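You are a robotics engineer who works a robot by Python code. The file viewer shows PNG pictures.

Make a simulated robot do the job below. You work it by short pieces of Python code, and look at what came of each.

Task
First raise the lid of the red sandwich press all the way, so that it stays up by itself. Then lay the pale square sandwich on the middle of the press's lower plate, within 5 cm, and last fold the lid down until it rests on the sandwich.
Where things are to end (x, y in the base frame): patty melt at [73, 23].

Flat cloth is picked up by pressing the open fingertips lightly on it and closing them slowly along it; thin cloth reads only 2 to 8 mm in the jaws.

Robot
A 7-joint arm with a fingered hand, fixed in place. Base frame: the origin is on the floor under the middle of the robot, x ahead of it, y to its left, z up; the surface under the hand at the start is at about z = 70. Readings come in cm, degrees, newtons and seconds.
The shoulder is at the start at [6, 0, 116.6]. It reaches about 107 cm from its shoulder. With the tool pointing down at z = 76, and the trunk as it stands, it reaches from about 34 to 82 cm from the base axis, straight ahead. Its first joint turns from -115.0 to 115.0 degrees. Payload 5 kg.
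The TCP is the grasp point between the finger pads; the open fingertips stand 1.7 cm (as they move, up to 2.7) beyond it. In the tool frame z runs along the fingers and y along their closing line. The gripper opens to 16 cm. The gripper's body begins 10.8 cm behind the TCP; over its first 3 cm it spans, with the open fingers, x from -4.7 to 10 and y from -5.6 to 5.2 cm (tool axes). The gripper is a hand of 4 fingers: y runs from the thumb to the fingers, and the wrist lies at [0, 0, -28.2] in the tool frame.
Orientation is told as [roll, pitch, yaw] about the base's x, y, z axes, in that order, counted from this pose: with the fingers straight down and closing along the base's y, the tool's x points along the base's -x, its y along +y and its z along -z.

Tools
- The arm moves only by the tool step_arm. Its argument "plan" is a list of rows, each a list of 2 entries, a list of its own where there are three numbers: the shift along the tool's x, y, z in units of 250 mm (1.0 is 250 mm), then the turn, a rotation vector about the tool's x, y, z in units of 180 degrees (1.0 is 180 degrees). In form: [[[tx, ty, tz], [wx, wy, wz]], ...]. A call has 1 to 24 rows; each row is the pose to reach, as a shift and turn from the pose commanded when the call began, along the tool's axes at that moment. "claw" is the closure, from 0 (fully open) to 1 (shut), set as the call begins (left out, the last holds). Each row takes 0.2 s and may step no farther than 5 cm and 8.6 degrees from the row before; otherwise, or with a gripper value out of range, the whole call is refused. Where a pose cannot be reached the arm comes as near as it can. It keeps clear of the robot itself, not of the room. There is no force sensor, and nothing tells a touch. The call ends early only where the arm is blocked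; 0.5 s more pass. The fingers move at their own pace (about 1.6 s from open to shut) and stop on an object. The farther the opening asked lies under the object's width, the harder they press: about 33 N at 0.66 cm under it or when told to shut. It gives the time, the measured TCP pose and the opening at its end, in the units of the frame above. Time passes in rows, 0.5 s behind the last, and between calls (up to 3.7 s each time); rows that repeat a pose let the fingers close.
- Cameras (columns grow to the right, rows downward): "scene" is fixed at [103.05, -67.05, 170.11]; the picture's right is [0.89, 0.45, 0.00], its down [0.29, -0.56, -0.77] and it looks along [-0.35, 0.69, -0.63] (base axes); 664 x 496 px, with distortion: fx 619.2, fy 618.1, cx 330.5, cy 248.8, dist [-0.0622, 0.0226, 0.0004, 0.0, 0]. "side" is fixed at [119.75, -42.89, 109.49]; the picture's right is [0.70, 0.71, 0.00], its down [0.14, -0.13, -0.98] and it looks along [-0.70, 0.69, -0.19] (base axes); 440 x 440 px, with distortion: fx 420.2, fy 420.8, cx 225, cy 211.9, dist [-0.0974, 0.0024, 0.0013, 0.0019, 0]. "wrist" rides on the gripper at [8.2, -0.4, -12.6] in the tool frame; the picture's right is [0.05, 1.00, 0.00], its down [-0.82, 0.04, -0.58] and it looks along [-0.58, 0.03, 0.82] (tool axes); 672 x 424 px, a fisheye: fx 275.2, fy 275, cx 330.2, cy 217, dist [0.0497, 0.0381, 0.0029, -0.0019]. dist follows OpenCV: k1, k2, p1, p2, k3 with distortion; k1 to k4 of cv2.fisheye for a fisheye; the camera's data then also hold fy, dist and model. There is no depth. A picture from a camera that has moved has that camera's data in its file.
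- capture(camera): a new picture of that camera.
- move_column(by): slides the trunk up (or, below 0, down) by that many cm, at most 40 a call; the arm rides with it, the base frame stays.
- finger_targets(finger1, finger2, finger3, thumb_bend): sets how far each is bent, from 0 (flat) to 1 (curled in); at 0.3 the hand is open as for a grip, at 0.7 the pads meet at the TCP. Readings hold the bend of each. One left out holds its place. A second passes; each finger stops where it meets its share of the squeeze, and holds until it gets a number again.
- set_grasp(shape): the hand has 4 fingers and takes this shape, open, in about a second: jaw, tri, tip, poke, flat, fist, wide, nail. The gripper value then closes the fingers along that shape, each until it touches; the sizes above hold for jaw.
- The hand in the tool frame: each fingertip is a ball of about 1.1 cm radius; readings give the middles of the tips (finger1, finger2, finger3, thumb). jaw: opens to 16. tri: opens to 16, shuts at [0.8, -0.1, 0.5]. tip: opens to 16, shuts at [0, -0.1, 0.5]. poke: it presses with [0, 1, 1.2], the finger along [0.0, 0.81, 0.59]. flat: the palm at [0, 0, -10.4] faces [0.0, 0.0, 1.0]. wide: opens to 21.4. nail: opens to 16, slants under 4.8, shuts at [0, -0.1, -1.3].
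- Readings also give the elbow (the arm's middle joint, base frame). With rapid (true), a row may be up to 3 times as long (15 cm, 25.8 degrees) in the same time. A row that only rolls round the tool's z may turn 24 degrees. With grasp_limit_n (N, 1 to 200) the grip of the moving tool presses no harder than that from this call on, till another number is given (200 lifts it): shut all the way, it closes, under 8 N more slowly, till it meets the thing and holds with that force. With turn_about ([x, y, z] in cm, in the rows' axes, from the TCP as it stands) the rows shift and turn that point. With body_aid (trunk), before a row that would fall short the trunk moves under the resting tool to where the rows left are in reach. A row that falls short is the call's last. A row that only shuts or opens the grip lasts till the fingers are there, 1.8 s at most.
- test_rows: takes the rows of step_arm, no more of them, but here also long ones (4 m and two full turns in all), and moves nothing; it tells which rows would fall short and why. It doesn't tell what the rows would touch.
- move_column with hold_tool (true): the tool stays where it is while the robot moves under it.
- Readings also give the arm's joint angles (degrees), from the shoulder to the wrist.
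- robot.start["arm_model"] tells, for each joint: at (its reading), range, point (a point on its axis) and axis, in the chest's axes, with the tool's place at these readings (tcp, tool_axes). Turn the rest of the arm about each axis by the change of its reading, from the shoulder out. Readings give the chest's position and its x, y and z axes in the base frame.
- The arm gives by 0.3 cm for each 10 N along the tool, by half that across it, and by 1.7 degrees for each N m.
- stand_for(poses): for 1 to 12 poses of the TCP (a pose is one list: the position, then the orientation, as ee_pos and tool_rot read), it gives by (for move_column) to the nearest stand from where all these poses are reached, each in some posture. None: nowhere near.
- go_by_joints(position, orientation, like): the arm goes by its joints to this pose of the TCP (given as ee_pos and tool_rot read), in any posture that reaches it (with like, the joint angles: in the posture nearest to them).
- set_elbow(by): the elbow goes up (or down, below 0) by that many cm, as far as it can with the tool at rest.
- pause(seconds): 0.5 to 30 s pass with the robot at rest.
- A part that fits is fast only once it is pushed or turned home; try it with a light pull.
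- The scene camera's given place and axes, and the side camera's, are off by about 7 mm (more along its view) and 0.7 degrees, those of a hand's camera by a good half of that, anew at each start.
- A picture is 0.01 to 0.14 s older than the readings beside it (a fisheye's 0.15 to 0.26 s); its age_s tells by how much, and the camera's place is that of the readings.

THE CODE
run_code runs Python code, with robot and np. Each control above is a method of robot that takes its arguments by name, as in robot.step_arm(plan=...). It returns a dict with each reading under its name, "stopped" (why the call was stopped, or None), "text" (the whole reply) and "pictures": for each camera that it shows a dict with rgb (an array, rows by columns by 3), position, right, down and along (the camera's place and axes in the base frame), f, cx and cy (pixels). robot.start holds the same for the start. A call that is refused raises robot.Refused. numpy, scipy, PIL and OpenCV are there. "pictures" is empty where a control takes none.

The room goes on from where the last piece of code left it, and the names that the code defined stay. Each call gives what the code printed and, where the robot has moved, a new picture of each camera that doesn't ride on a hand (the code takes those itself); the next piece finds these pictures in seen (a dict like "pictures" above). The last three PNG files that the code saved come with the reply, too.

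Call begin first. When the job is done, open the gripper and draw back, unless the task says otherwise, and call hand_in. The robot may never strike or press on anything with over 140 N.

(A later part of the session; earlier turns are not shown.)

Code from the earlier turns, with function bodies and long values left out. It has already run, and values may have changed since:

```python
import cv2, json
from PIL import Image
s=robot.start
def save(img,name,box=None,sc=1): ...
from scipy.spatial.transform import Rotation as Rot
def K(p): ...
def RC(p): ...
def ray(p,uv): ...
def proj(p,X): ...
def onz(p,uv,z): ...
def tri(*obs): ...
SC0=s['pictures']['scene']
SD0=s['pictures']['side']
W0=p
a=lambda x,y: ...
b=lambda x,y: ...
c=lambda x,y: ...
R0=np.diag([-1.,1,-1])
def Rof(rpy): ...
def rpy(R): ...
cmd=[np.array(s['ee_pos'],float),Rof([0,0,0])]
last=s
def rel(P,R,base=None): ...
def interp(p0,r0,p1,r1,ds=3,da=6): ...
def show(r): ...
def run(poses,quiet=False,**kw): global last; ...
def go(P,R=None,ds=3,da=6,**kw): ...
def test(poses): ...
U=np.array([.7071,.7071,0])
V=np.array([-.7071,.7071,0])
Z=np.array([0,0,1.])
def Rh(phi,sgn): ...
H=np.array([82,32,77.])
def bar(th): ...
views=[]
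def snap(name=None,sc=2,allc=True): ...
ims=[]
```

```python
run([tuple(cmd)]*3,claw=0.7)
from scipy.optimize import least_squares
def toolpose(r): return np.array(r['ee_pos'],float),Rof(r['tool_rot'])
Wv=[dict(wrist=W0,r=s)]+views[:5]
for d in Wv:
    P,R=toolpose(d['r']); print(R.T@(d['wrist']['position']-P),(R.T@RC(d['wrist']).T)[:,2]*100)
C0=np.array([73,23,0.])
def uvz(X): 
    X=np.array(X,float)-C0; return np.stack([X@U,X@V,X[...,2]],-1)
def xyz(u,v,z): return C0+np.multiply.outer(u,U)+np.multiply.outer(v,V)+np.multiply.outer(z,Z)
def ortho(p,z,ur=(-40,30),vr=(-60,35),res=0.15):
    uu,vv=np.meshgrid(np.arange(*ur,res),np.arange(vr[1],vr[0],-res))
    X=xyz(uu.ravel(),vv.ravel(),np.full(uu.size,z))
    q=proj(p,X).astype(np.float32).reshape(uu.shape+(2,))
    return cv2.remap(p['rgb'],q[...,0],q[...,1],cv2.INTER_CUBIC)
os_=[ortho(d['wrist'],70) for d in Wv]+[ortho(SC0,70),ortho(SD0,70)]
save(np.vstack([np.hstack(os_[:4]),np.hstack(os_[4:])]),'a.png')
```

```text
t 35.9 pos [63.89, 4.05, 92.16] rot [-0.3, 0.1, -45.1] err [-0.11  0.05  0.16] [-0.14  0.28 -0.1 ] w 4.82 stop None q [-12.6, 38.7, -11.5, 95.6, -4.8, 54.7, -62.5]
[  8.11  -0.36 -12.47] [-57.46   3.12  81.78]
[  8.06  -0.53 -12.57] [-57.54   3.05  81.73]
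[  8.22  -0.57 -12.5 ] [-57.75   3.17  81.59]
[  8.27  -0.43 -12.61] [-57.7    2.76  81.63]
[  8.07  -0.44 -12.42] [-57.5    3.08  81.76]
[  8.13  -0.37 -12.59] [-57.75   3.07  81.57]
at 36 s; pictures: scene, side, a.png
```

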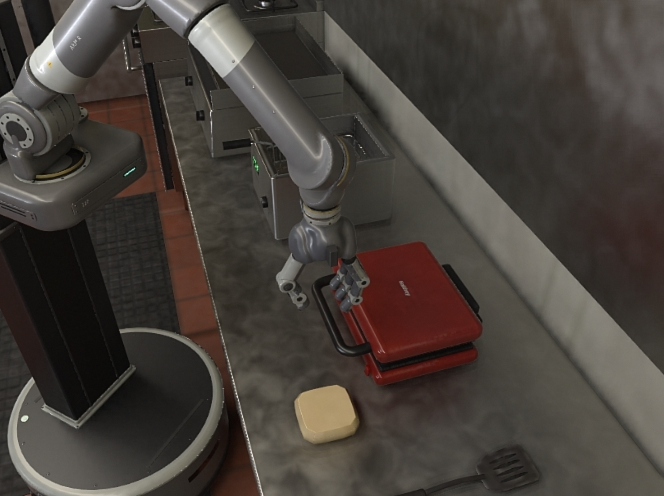

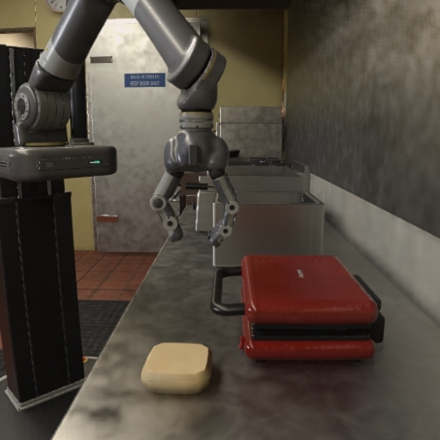

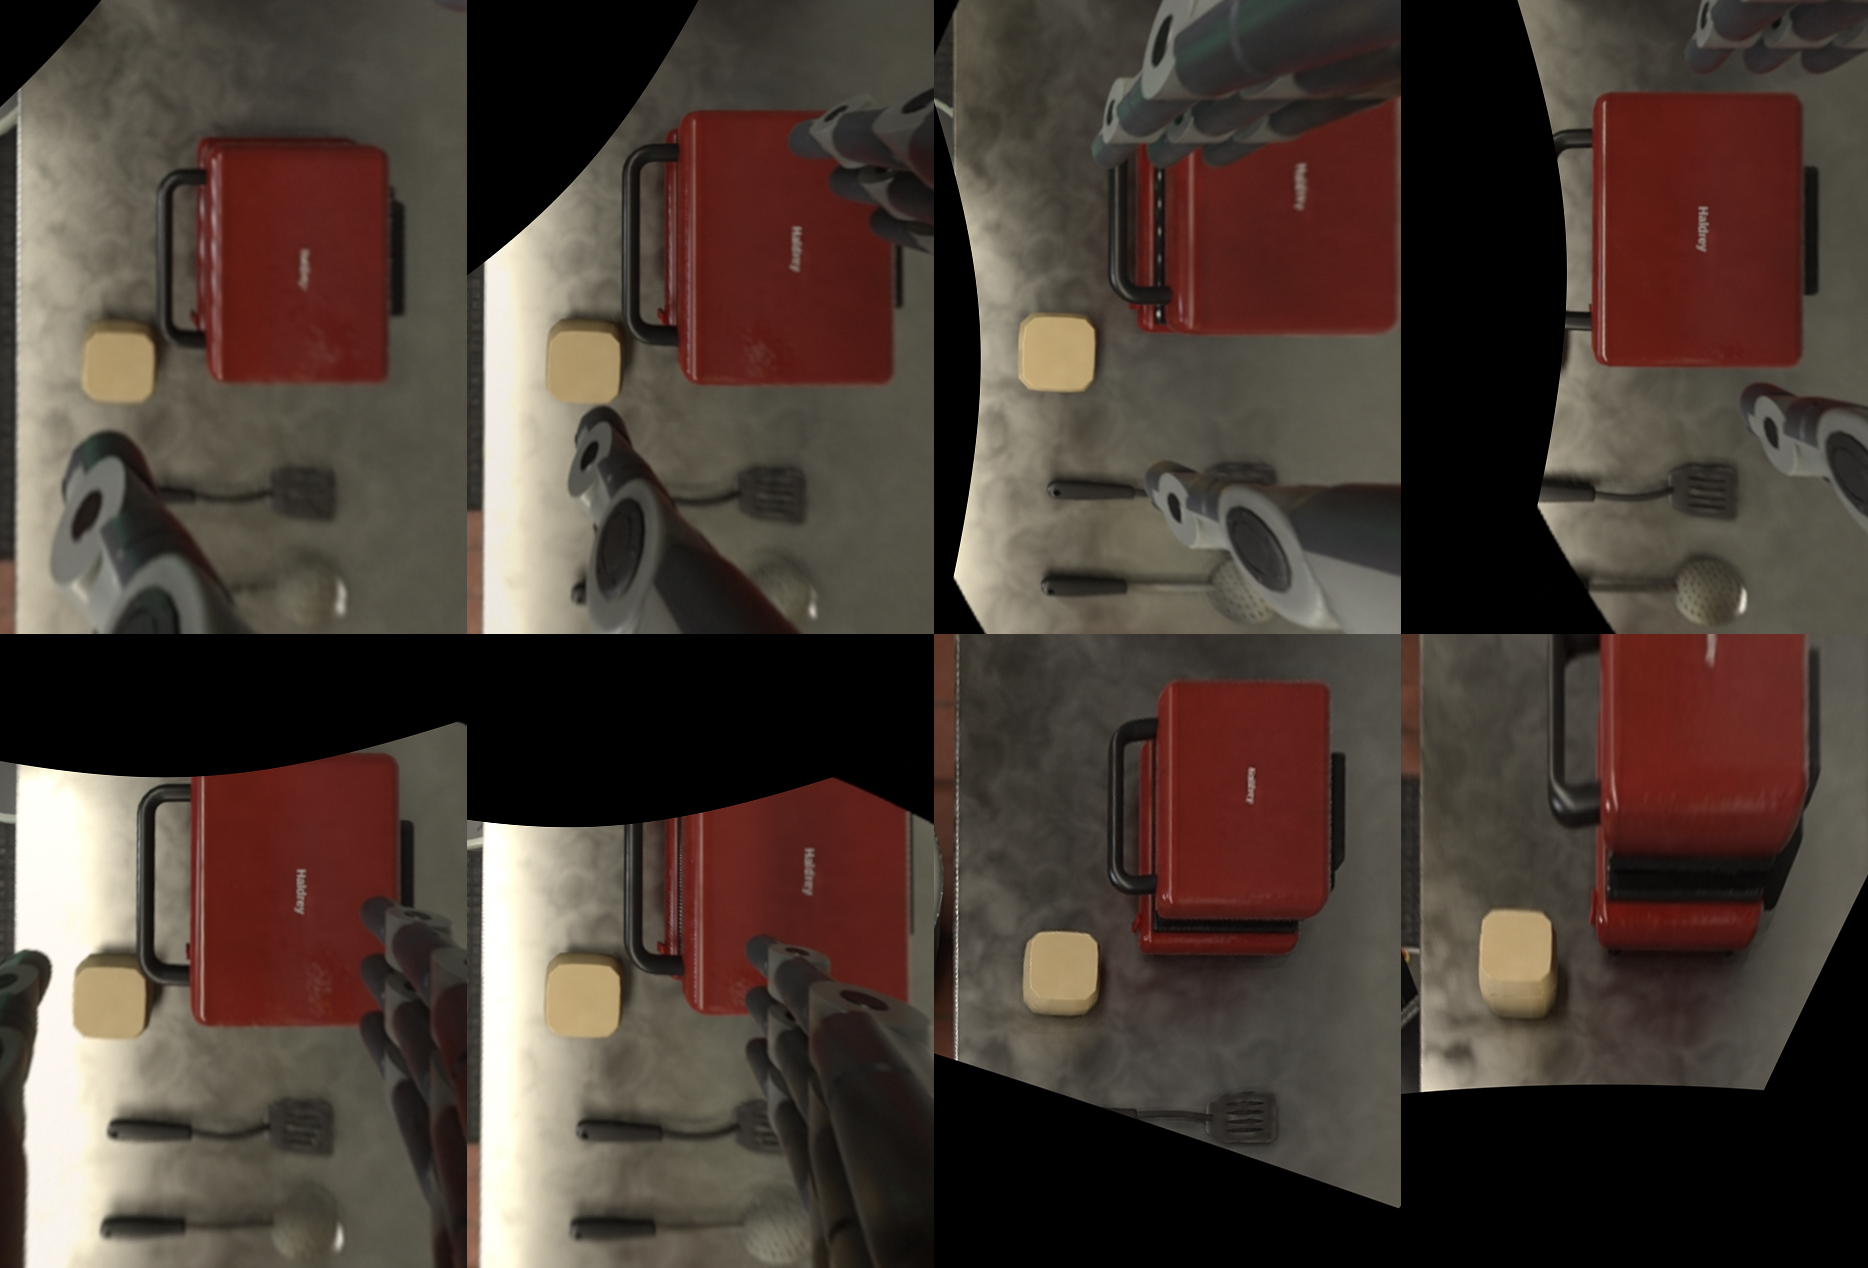

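```python
cams=[d['wrist'] for d in Wv]+[SC0,SD0]
res=0.15
def hp(o):
    g=np.log(o.astype(np.float32).mean(2)+5); return cv2.GaussianBlur(g,(0,0),1.5)-cv2.GaussianBlur(g,(0,0),7)
hs=[hp(o) for o in os_]
def okmask(o,h):
    f=o.astype(np.float32);g=f.mean(2)
    bad=(g<45)|(g>235)|(f[...,0]>1.28*f[...,2]+8)|(np.abs(h)>0.14)
    return cv2.dilate(bad.astype(np.uint8),np.ones((53,53),np.uint8))==0
ms=[okmask(o,h) for o,h in zip(os_,hs)]
o2X=lambda x,y: xyz(-40+x*res,35-y*res,70.)
pairs=[]
for i in range(8):
  for j in range(i+1,8):
    n=0
    for y in range(40,hs[0].shape[0]-40,20):
      for x in range(40,hs[0].shape[1]-40,20):
        if not(ms[i][y,x] and ms[j][y,x]): continue
        m=cv2.matchTemplate(hs[j][y-38:y+39,x-38:x+39],hs[i][y-22:y+23,x-22:x+23],cv2.TM_CCOEFF_NORMED)
        _,mx,_,(px,py)=cv2.minMaxLoc(m)
        if mx>0.75 and 0<px<32 and 0<py<32:
            dx=.5*(m[py,px-1]-m[py,px+1])/(m[py,px-1]-2*mx+m[py,px+1]);dy=.5*(m[py-1,px]-m[py+1,px])/(m[py-1,px]-2*mx+m[py+1,px])
            pairs.append((i,j,proj(cams[i],o2X(x,y))[0],proj(cams[j],o2X(x+px-16+dx,y+py-16+dy))[0]));n+=1
    if n: print((i,j,n),end=' ')
h2=lambda x,y:((x+.5)/2-.5,(y+.5)/2-.5)
def logo(p,uv,r):
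    x,y=map(int,uv);f=p['rgb'][y-r:y+r+1,x-r:x+r+1,1].astype(float);w=np.clip(f-np.median(f)-15,0,None)
    yy,xx=np.mgrid[y-r:y+r+1,x-r:x+r+1];return ((w*xx).sum()/w.sum(),(w*yy).sum()/w.sum())
L={i:logo(cams[i],uv,r) for i,uv,r in[(0,h2(642,397),14),(1,h2(815,422),24),(2,h2(832,574),20),(3,h2(667,298),30),(4,h2(860,272),30),(5,h2(1106,188),30),(6,a(538,273)[1],12),(7,b(720,215)[1],8)]}
pts={'logo':L,
 'sph':{2:h2(299,194),4:h2(526,579),5:h2(614,569)},
 'spn':{2:h2(147,198),4:h2(534,651),5:h2(608,653)},
 'cc':{0:h2(217,467),1:h2(119,513),5:h2(513,723)},
 'cb':{0:h2(495,648),1:h2(507,739),2:h2(207,609),3:h2(91,499)},
 'sw':{0:h2(521,352),1:h2(561,335),5:h2(788,302),6:a(386,602)[1],7:b(485,492)[1]},
 'root':{0:h2(511,372),1:h2(554,375),2:h2(698,400),5:h2(826,339),6:a(402,510)[1],7:b(500,357)[1]}}
def corr(p,x):
    q=dict(p);Rc=RC(p).T; q['position']=p['position']+Rc@x[:3]
    Rn=Rc@Rot.from_rotvec(np.radians(x[3:6])).as_matrix(); q['right'],q['down'],q['along']=Rn.T; return q
def camsof(x): return [corr(cams[i],x[0:6]+x[19+6*i:25+6*i]) for i in range(6)]+[corr(cams[6],x[6:12]),corr(cams[7],x[12:18])]
nrm=lambda p,uv: RC(p)@ray(p,uv)[1]
PI=np.array([q[0] for q in pairs]);PJ=np.array([q[1] for q in pairs])
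DI=np.array([nrm(cams[q[0]],q[2]) for q in pairs]);DJ=np.array([nrm(cams[q[1]],q[3]) for q in pairs])
def resid(x):
    cs=camsof(x);z=70+x[18];O=np.array([c_['position'] for c_ in cs]);Rs=np.array([RC(c_).T for c_ in cs])
    def hit(I,D):
        d=np.einsum('nij,nj->ni',Rs[I],D);return (O[I]+d*((z-O[I,2])/d[:,2])[:,None])[:,:2]
    out=[((hit(PI,DI)-hit(PJ,DJ))/0.3).ravel()]
    for k,ob in pts.items():
        X,_=tri(*[(cs[i],uv) for i,uv in ob.items()])
        out+=[(proj(cs[i],X)[0]-uv)/(0.4 if k=='logo' else 0.9) for i,uv in ob.items()]
    out+=[x[:6]/0.3,x[6:18]/0.6,x[18:19]/1.,x[19:]/np.tile([.05,.05,.05,.1,.1,.1],6)]
    return np.concatenate(out)
sol=least_squares(resid,np.zeros(55),loss='soft_l1');X0=sol.x
print('\n',X0[:6],X0[6:12],X0[12:18],X0[18],np.sqrt(np.mean(resid(np.zeros(55))**2)),np.sqrt(np.mean(sol.fun**2)))
cs=camsof(X0)
for k,ob in pts.items():
    X,e=tri(*[(cs[i],uv) for i,uv in ob.items()]);print(k,X,uvz(X),e)
```

```text
(0, 1, 45) (0, 2, 43) (0, 3, 23) (0, 4, 10) (0, 5, 14) (0, 6, 49) (0, 7, 30) (1, 2, 12) (1, 3, 16) (1, 4, 7) (1, 5, 8) (1, 6, 22) (1, 7, 1) (2, 3, 12) (2, 4, 1) (2, 5, 9) (2, 6, 46) (2, 7, 39) (3, 4, 6) (3, 5, 7) (3, 6, 14) (4, 5, 15) (4, 6, 1) (5, 6, 9) (5, 7, 2) (6, 7, 17) 
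 [-0.06 -0.01 -0.03  0.31  0.25 -0.06] [-0.93  0.12  0.62 -0.16  0.01 -0.26] [-0.49 -0.21 -0.05  0.12  0.11 -0.26] 0.18729716760648155 1.5796404781046238 0.26707423838895744
logo [72.91 23.51 82.14] [ 0.3   0.43 82.14] [0.02 0.04 0.03 0.02 0.02 0.02 0.05 0.01]
sph [ 83.86 -19.34  71.15] [-22.26 -37.62  71.15] [0.25 0.06 0.21]
spn [ 93.55 -30.2   70.92] [-23.08 -52.15  70.92] [0.11 0.06 0.13]
cc [ 98.21 -54.51  70.69] [-36.98 -72.63  70.69] [0.28 0.22 0.07]
cb [146.81  -7.12  69.98] [ 30.89 -73.49  69.98] [0.44 0.33 0.18 0.53]
sw [72.37  7.29 72.85] [-11.56 -10.66  72.85] [0.36 0.12 0.11 0.16 0.14]
root [72.33  7.87 79.08] [-11.18 -10.22  79.08] [0.22 0.13 0.15 0.24 0.15 0.09]
at 36 s; pictures: none, as the robot has not moved
```

```python
def fix(p,name): return corr(p,{'wrist':X0[:6],'scene':X0[6:12],'side':X0[12:18]}[name])
def plane(p,f,ar,br,res=0.04,step=2,gain=1.):
    aa,bb=np.meshgrid(np.arange(*ar,res),np.arange(br[1],br[0],-res))
    q=proj(p,f(aa.ravel(),bb.ravel())).astype(np.float32).reshape(aa.shape+(2,))
    im=cv2.remap(p['rgb'],q[...,0],q[...,1],cv2.INTER_CUBIC); im=(255*(im/255.)**(1/gain)).astype(np.uint8).copy(); ov=im.copy()
    for t in np.arange(np.ceil(ar[0]/step)*step,ar[1],step):
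        x=int(round((t-ar[0])/res));cv2.line(ov,(x,0),(x,im.shape[0]),(0,255,255),1);cv2.putText(im,'%g'%t,(x+2,12),0,.4,(255,255,0),1)
    for t in np.arange(np.ceil(br[0]/step)*step,br[1],step):
        y=int(round((br[1]-t)/res));cv2.line(ov,(0,y),(im.shape[1],y),(0,255,255),1);cv2.putText(im,'%g'%t,(2,y-2),0,.4,(255,255,0),1)
    return cv2.addWeighted(im,.8,ov,.2,0)
atz=lambda z:(lambda u,v:xyz(u,v,np.full(u.size,z)))
atv=lambda v:(lambda u,z:xyz(u,np.full(u.size,v),z))
save(np.hstack([plane(cs[i],atz(79.1),(-21,-7),(-16,16)) for i in(1,2,4,5,6)]),'a.png')
save(np.vstack([plane(cs[i],atv(-6.),(-20,18),(68,86),0.03,gain=1.8) for i in(7,6)]),'b.png')
save(np.hstack([plane(cs[i],atz(79.),(6,18),(-16,16),gain=1.6) for i in(0,3,4,6,7)]),'c.png')
```

```text
at 36 s; pictures: a.png, b.png, c.png
```

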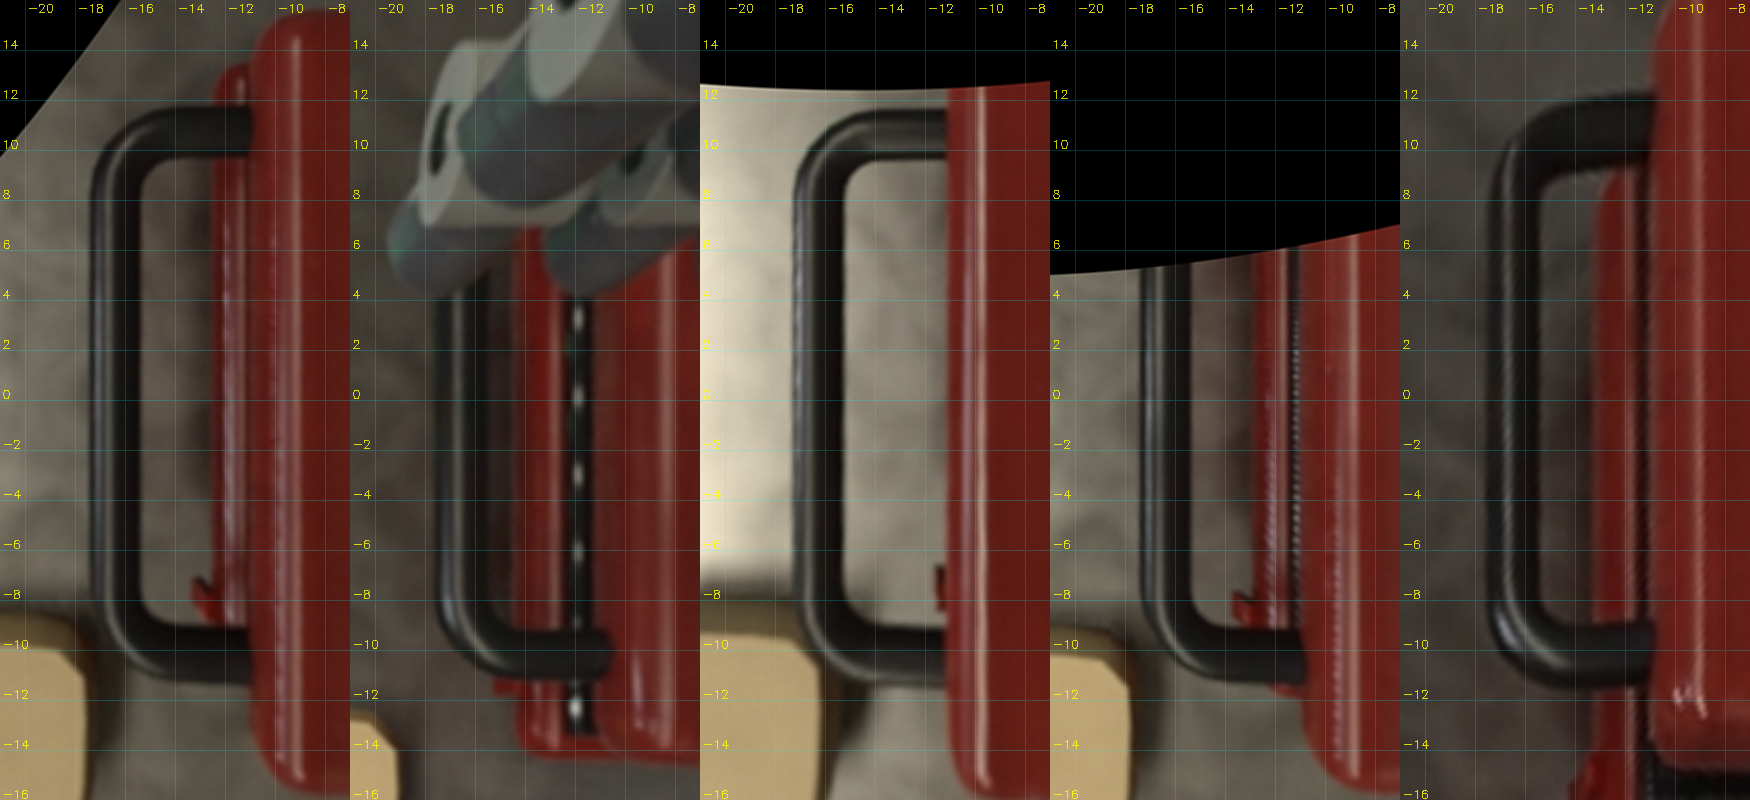

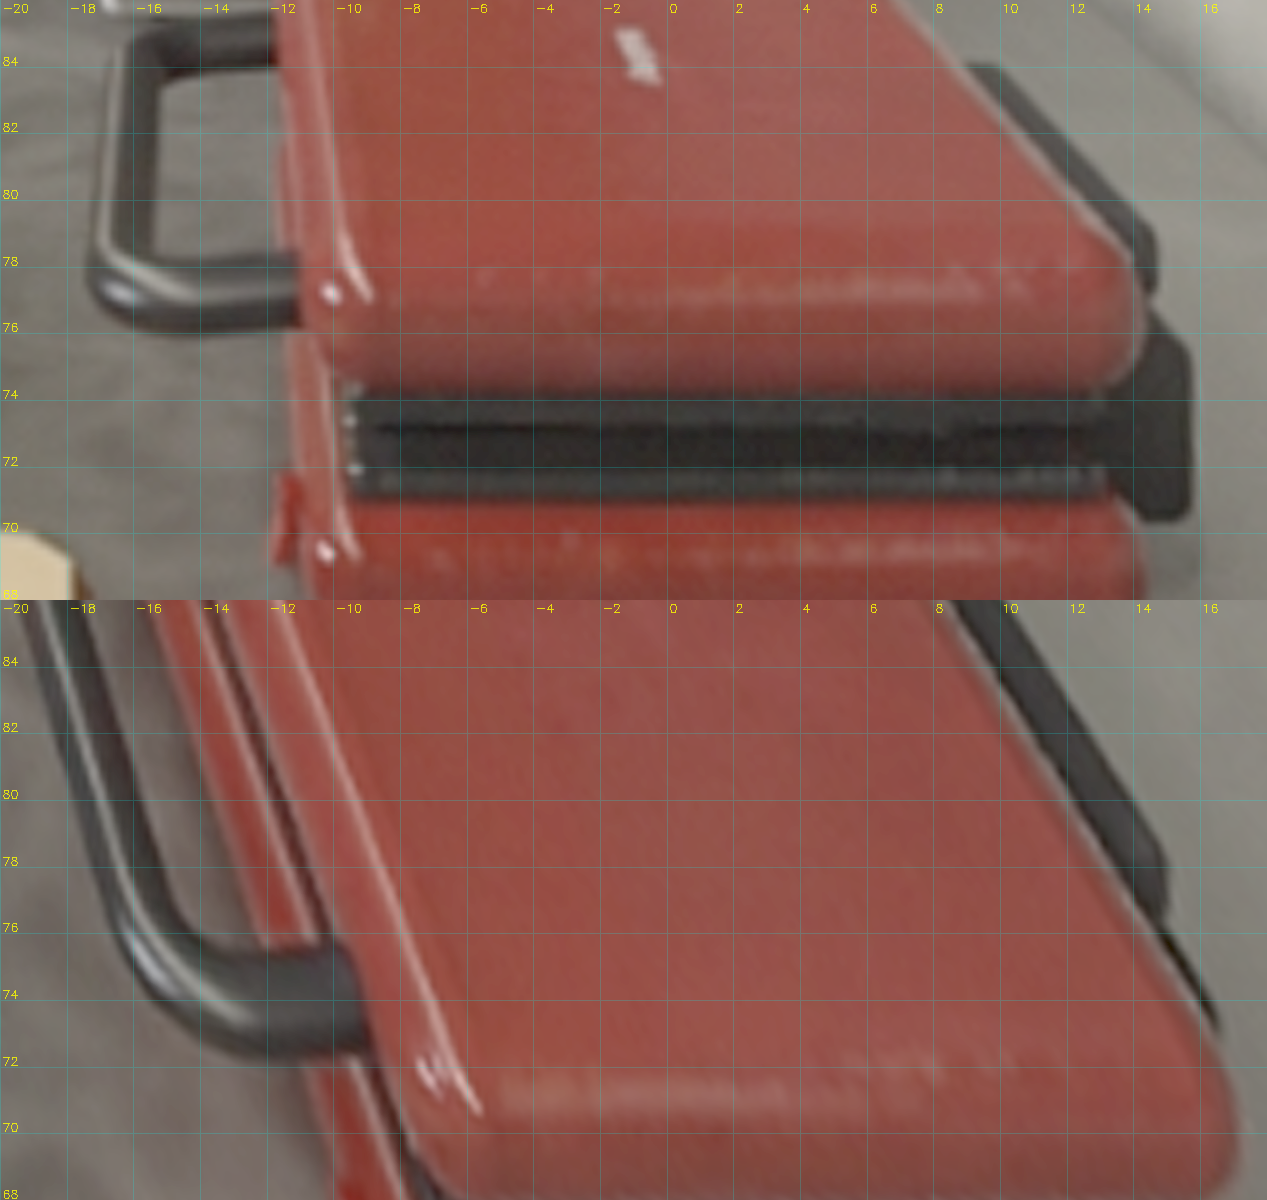

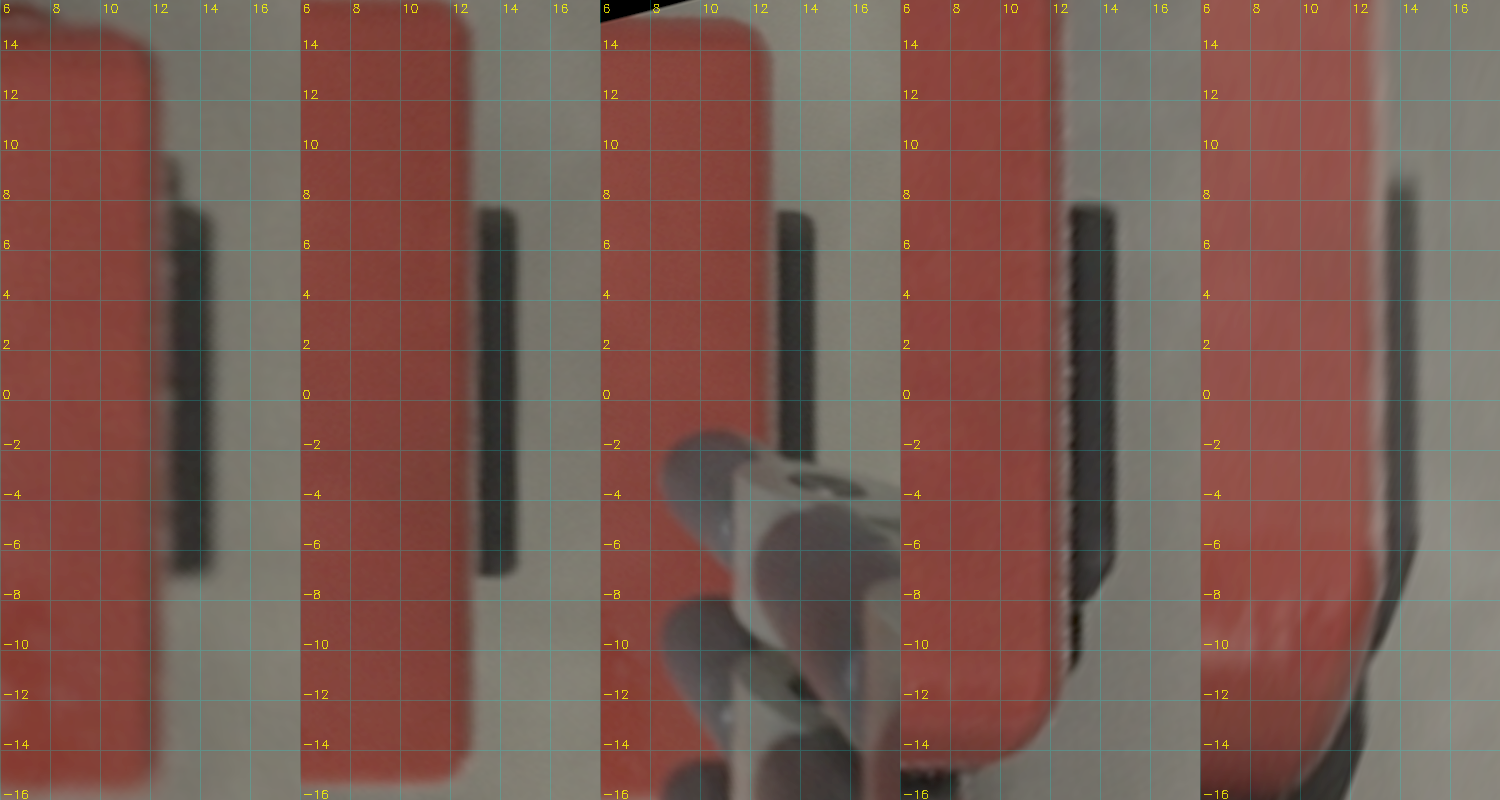

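```python
save(np.vstack([plane(cs[7],atv(v),(-20,18),(68,86),0.03,gain=2.2) for v in(-13.8,-10.3)]),'a.png')
save(np.hstack([plane(cs[i],atz(73.7),(-31,-13),(-27,-9),0.04) for i in(1,2,5,6)]),'b.png')
```

```text
at 36 s; pictures: a.png, b.png
```

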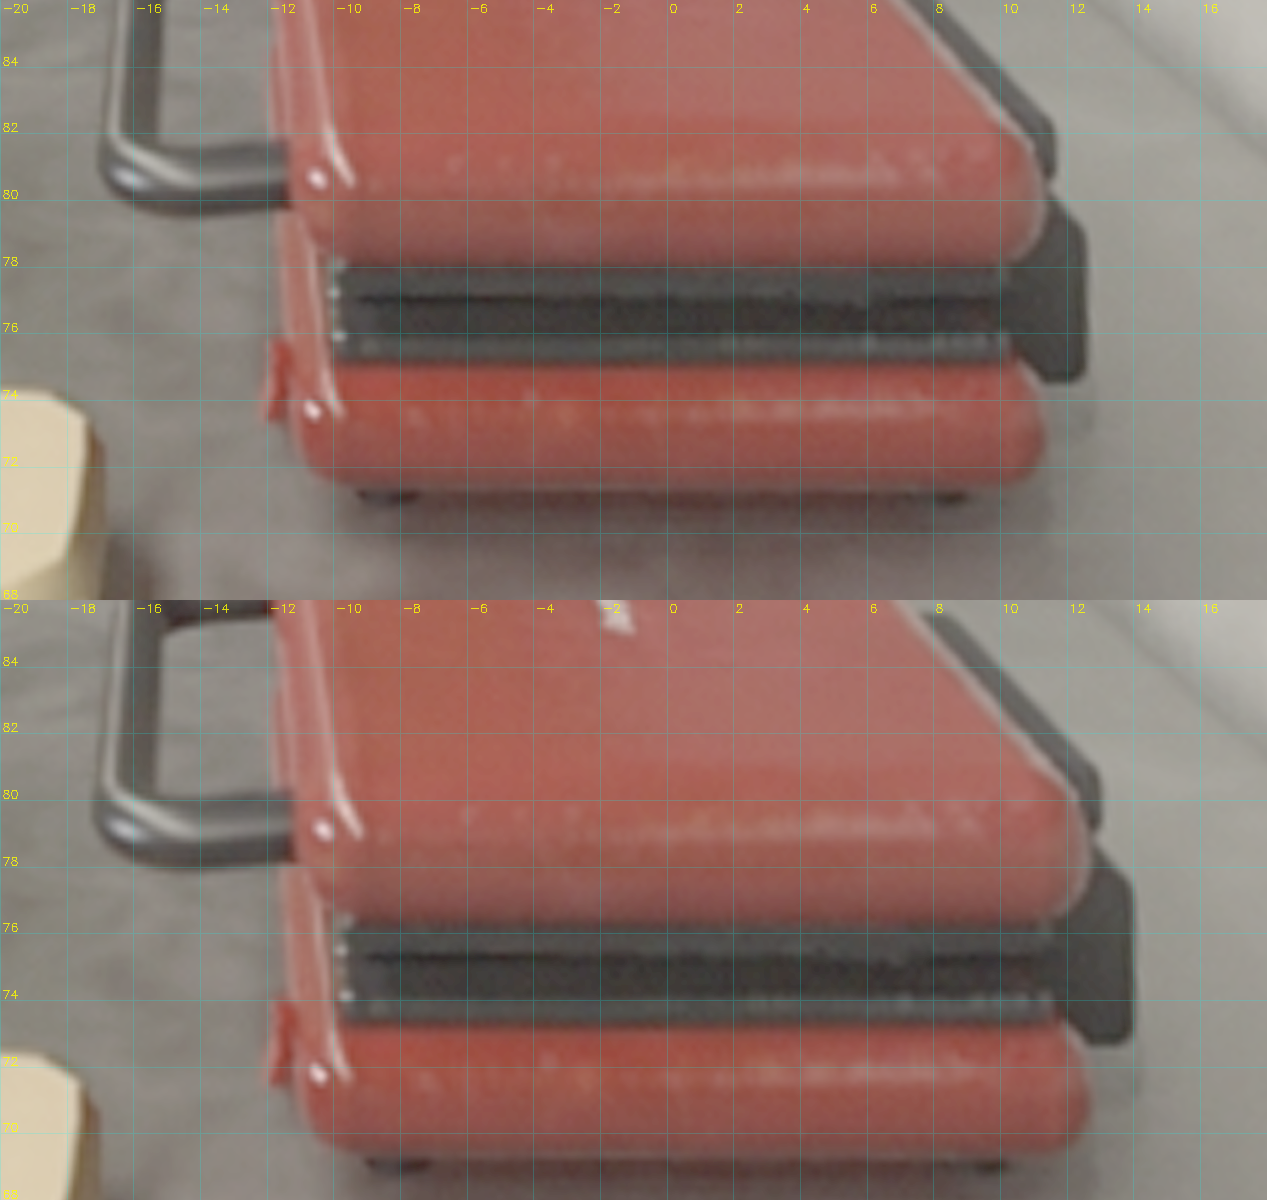

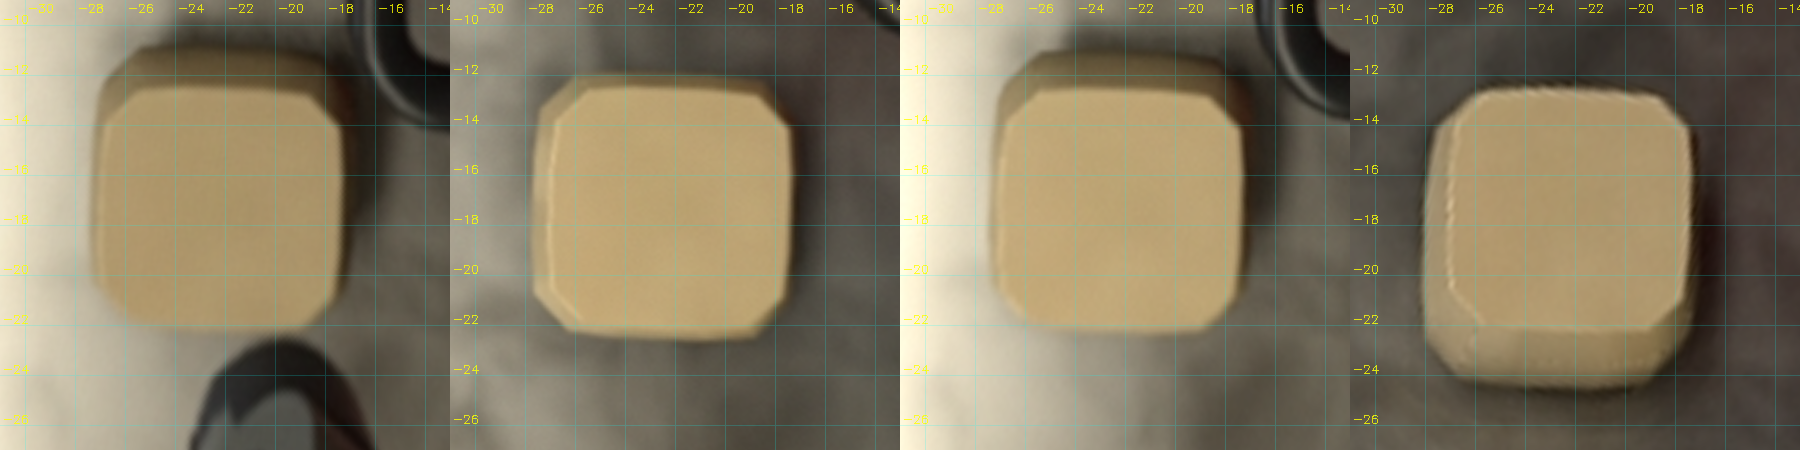

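```python
U=np.array([1,1,0])/2**.5;V=np.array([-1,1,0])/2**.5
B0=xyz(-16.3,0.3,79.2)
R=Rh(40,1)
go(B0-12*R[:,2]+[0,0,3],R,claw=0.8)
go(B0-3.5*R[:,2],R,ds=1.5)
def look(ur=(-30,22),zr=(68,112),v=0.3,res=0.05):
    d=snap('a.png'); r=d['r']
    P,R=toolpose(r)
    print('tcp',uvz(P),'bend',r['bend'],'tips',r['fingertips'],'w',r['width'])
    save(plane(fix(d['side'],'side'),atv(v),ur,zr,res,gain=1.6),'b.png')
    save(d['scene']['rgb'],'c.png',(260,120,560,450),3)
    return d
d=look((-30,-4),(70,92),res=0.03)
```

```text
t 38.5 pos [54.64, 5.27, 89.93] rot [50.0, 0.0, -44.9] err [-0.12  0.08  0.02] [0.  0.  0.1] w 3.14 stop None q [76.8, 67.0, 64.3, 136.9, 40.5, -11.8, -120.2]
t 40.5 pos [59.33, 9.79, 81.56] rot [50.0, 0.1, -44.8] err [-0.04 -0.    0.11] [0.07 0.07 0.2 ] w 3.14 stop None q [66.0, 83.2, 59.6, 126.6, 36.3, -21.0, -119.5]
tcp [-19.     0.3   81.54] bend [0.62, 0.62, 0.62, 0.62] tips [[2.98, 2.52, 0.53], [0.05, 2.6, 0.71], [-2.96, 2.59, 0.66], [0.0, -2.83, 0.32]] w 3.14
at 41 s; pictures: scene, side, a.png, b.png, c.png
```

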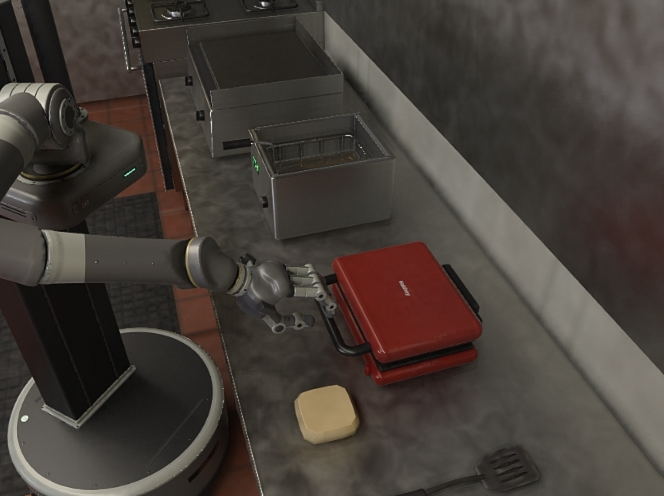

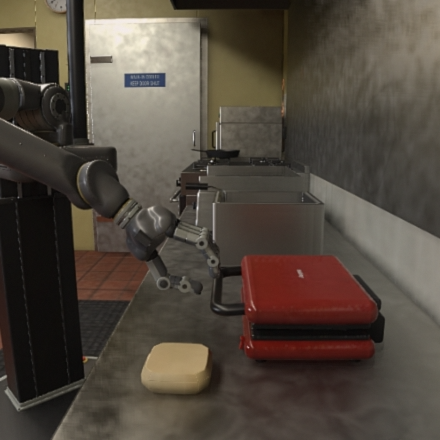

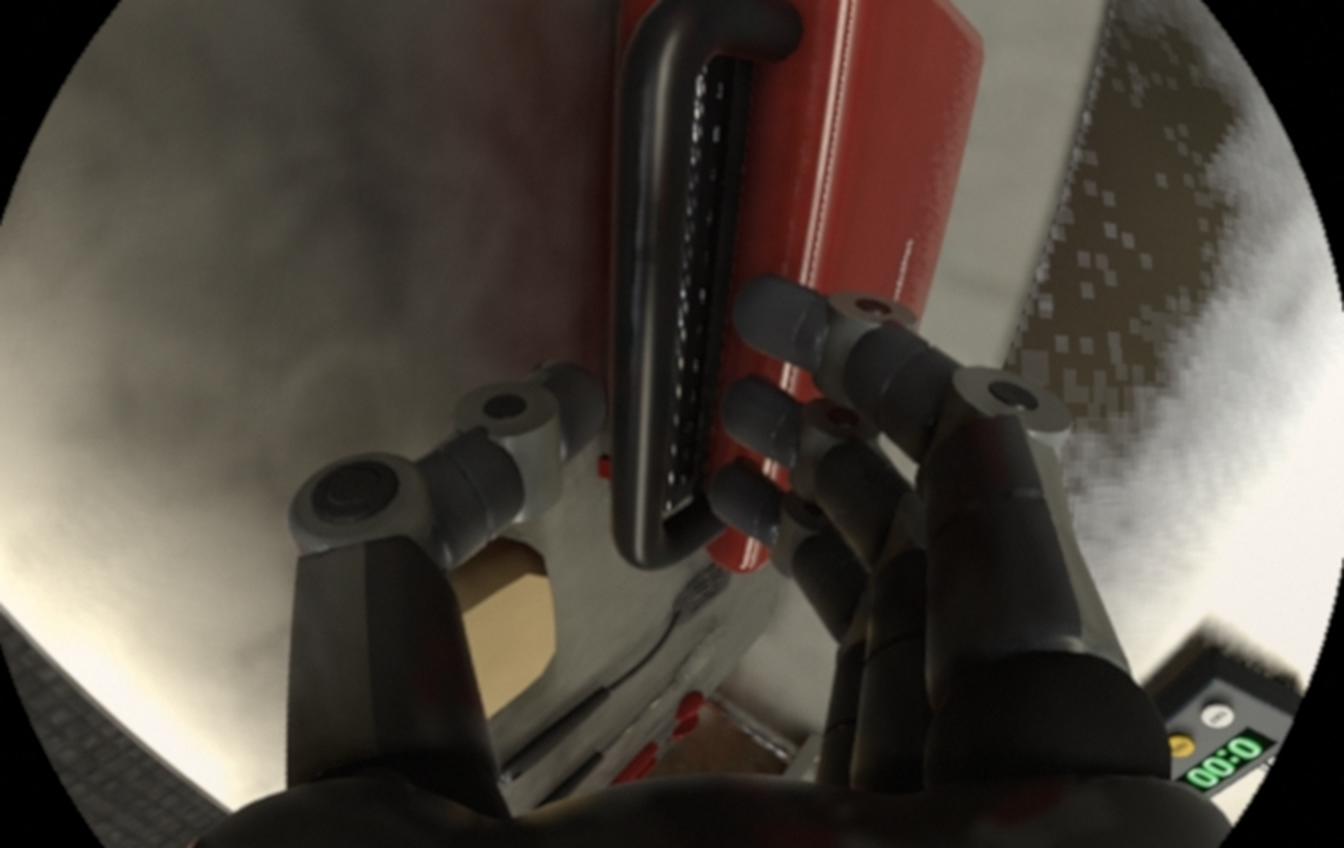

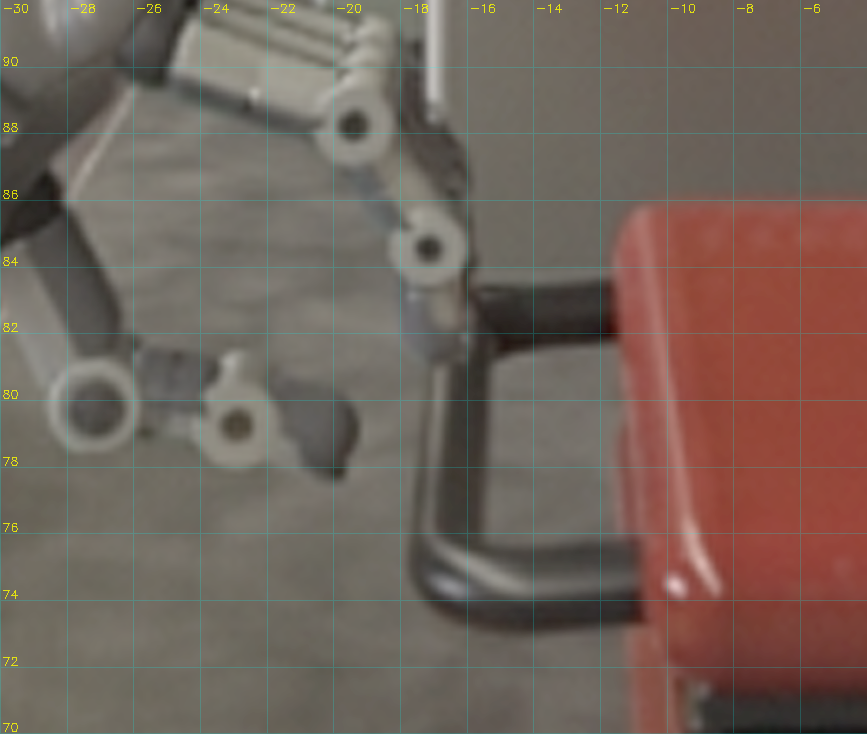

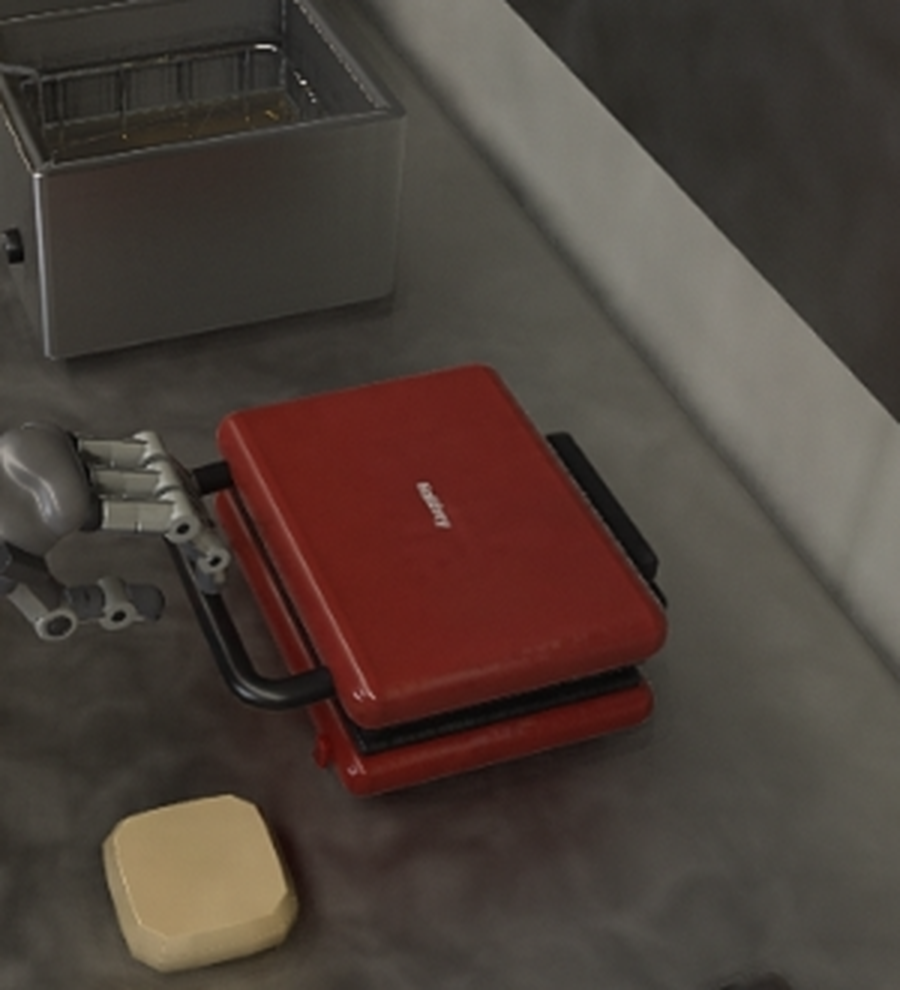

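```python
print(d['r']['elbow'],uvz(d['r']['elbow']),d['r']['chest position'])
HU,HZ=12.3,77.0
def barp(th,HU_=None,HZ_=None):
    hu=HU if HU_ is None else HU_; hz=HZ if HZ_ is None else HZ_
    t=np.radians(th);du,dz=-16.3-hu,79.2-hz
    return xyz(hu+du*np.cos(t)+dz*np.sin(t),0.3,hz-du*np.sin(t)+dz*np.cos(t))
def phi(th): return np.interp(th,[0,60,110],[40,45,55])
def hp_(th,dep=2.3):
    R=Rh(phi(th),1); return barp(th)+dep*R[:,2],R
test([hp_(t) for t in range(0,116,5)])
def overlay(d,B,name='a.png'):
    p=fix(d['wrist'],'wrist');im=cv2.resize((255*(p['rgb']/255.)**(1/1.5)).astype(np.uint8),None,fx=2,fy=2,interpolation=cv2.INTER_CUBIC)
    w=p['position']-B;w-=V*(w@V);w/=np.linalg.norm(w);n=np.cross(V,w)
    for sg in(-1,1):
        for q in proj(p,[B+sg*n+V*t for t in np.arange(-8,8.1,1)]): cv2.circle(im,tuple(int(round(x*2+.5)) for x in q),2,(0,255,0),-1)
    P,R=toolpose(d['r'])
    for q in proj(p,[P+R@np.array(t) for t in d['r']['fingertips']]): cv2.circle(im,tuple(int(round(x*2+.5)) for x in q),3,(255,0,255),-1)
    save(im,name)
overlay(d,B0)
```

```text
[24.86, -33.92, 119.07] [-74.29  -6.21 119.07] [-0.13, -0.03, 116.52]
would fall short: row 23, 24 (row 23: the arm is stretched; short by 1.3 cm and 1.0 degrees; no clear posture reaches the last pose from here; it does with the tool turned by [21.0, -21.0, 0.0] degrees about the base axes; with body_aid the robot looks for a place from which the rows are in reach)
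fingertips at the last pose, as now bent (base frame): [[92.0, 46.7, 101.2], [94.2, 44.6, 101.1], [96.3, 42.5, 101.2], [90.9, 41.3, 98.2]]
at 41 s; pictures: scene, side, a.png
```

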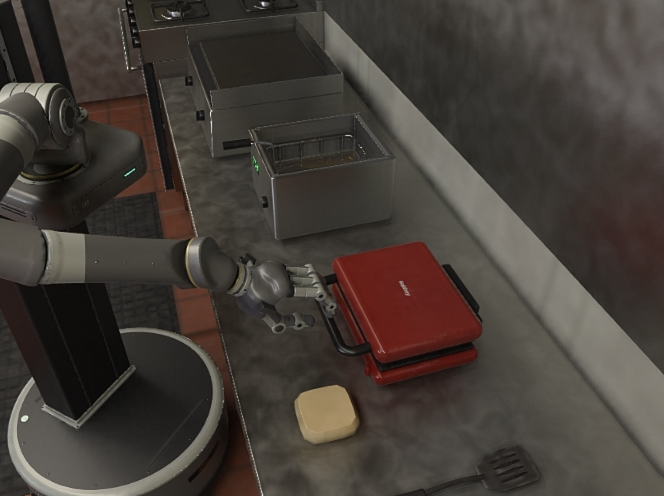

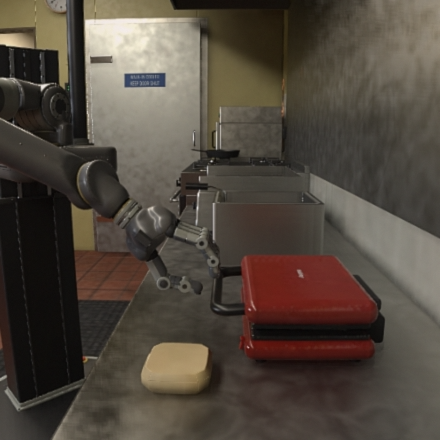

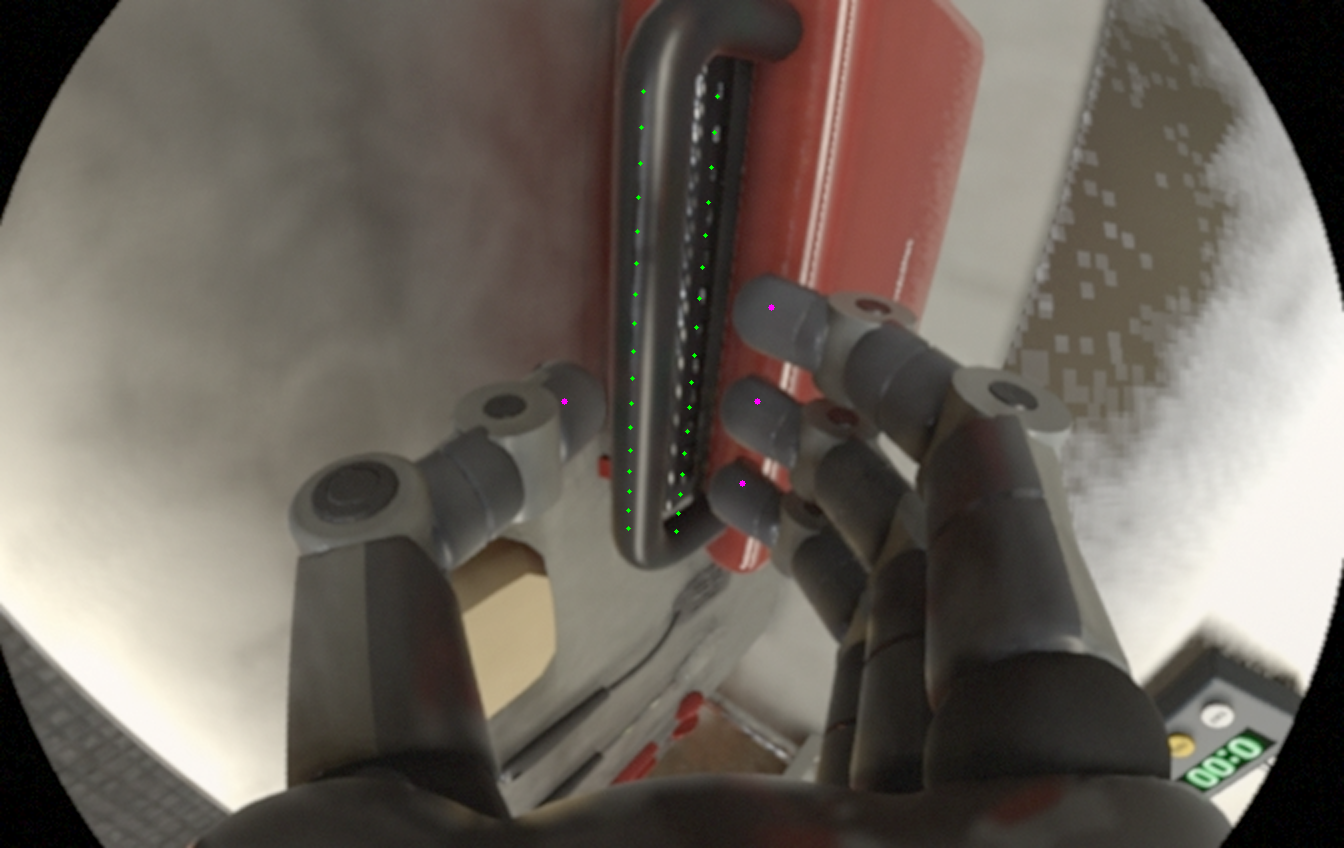

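```python
BU,BZ=-16.55,78.7
def barp(th,v=0.8):
    t=np.radians(th);du,dz=BU-HU,BZ-HZ
    return xyz(HU+du*np.cos(t)+dz*np.sin(t),v,HZ-du*np.sin(t)+dz*np.cos(t))
R=Rh(40,1)
go(barp(0)-2.5*R[:,2],R,ds=0.7)
go(barp(0)+1.9*R[:,2],R,ds=0.6)
d=snap(); print(d['r']['bend'],d['r']['fingertips']); overlay(d,barp(0),'d.png')
save(plane(fix(d['side'],'side'),atv(0.8),(-30,-4),(70,92),0.03,gain=1.6),'b.png')
```

```text
t 42.3 pos [59.38, 10.5, 80.4] rot [49.9, 0.1, -44.9] err [ 0.   -0.01  0.09] [-0.    0.14  0.1 ] w 3.14 stop None q [65.4, 85.6, 59.1, 126.0, 35.0, -22.6, -118.9]
t 44.2 pos [61.63, 12.84, 77.49] rot [49.9, 0.1, -44.9] err [-0.13 -0.05  0.01] [-0.    0.14  0.1 ] w 3.14 stop None q [60.6, 89.5, 59.4, 121.1, 35.7, -24.3, -119.3]
[0.62, 0.62, 0.62, 0.62] [[2.98, 2.52, 0.53], [0.05, 2.6, 0.71], [-2.96, 2.59, 0.66], [0.0, -2.83, 0.32]]
at 45 s; pictures: scene, side, d.png, b.png
```

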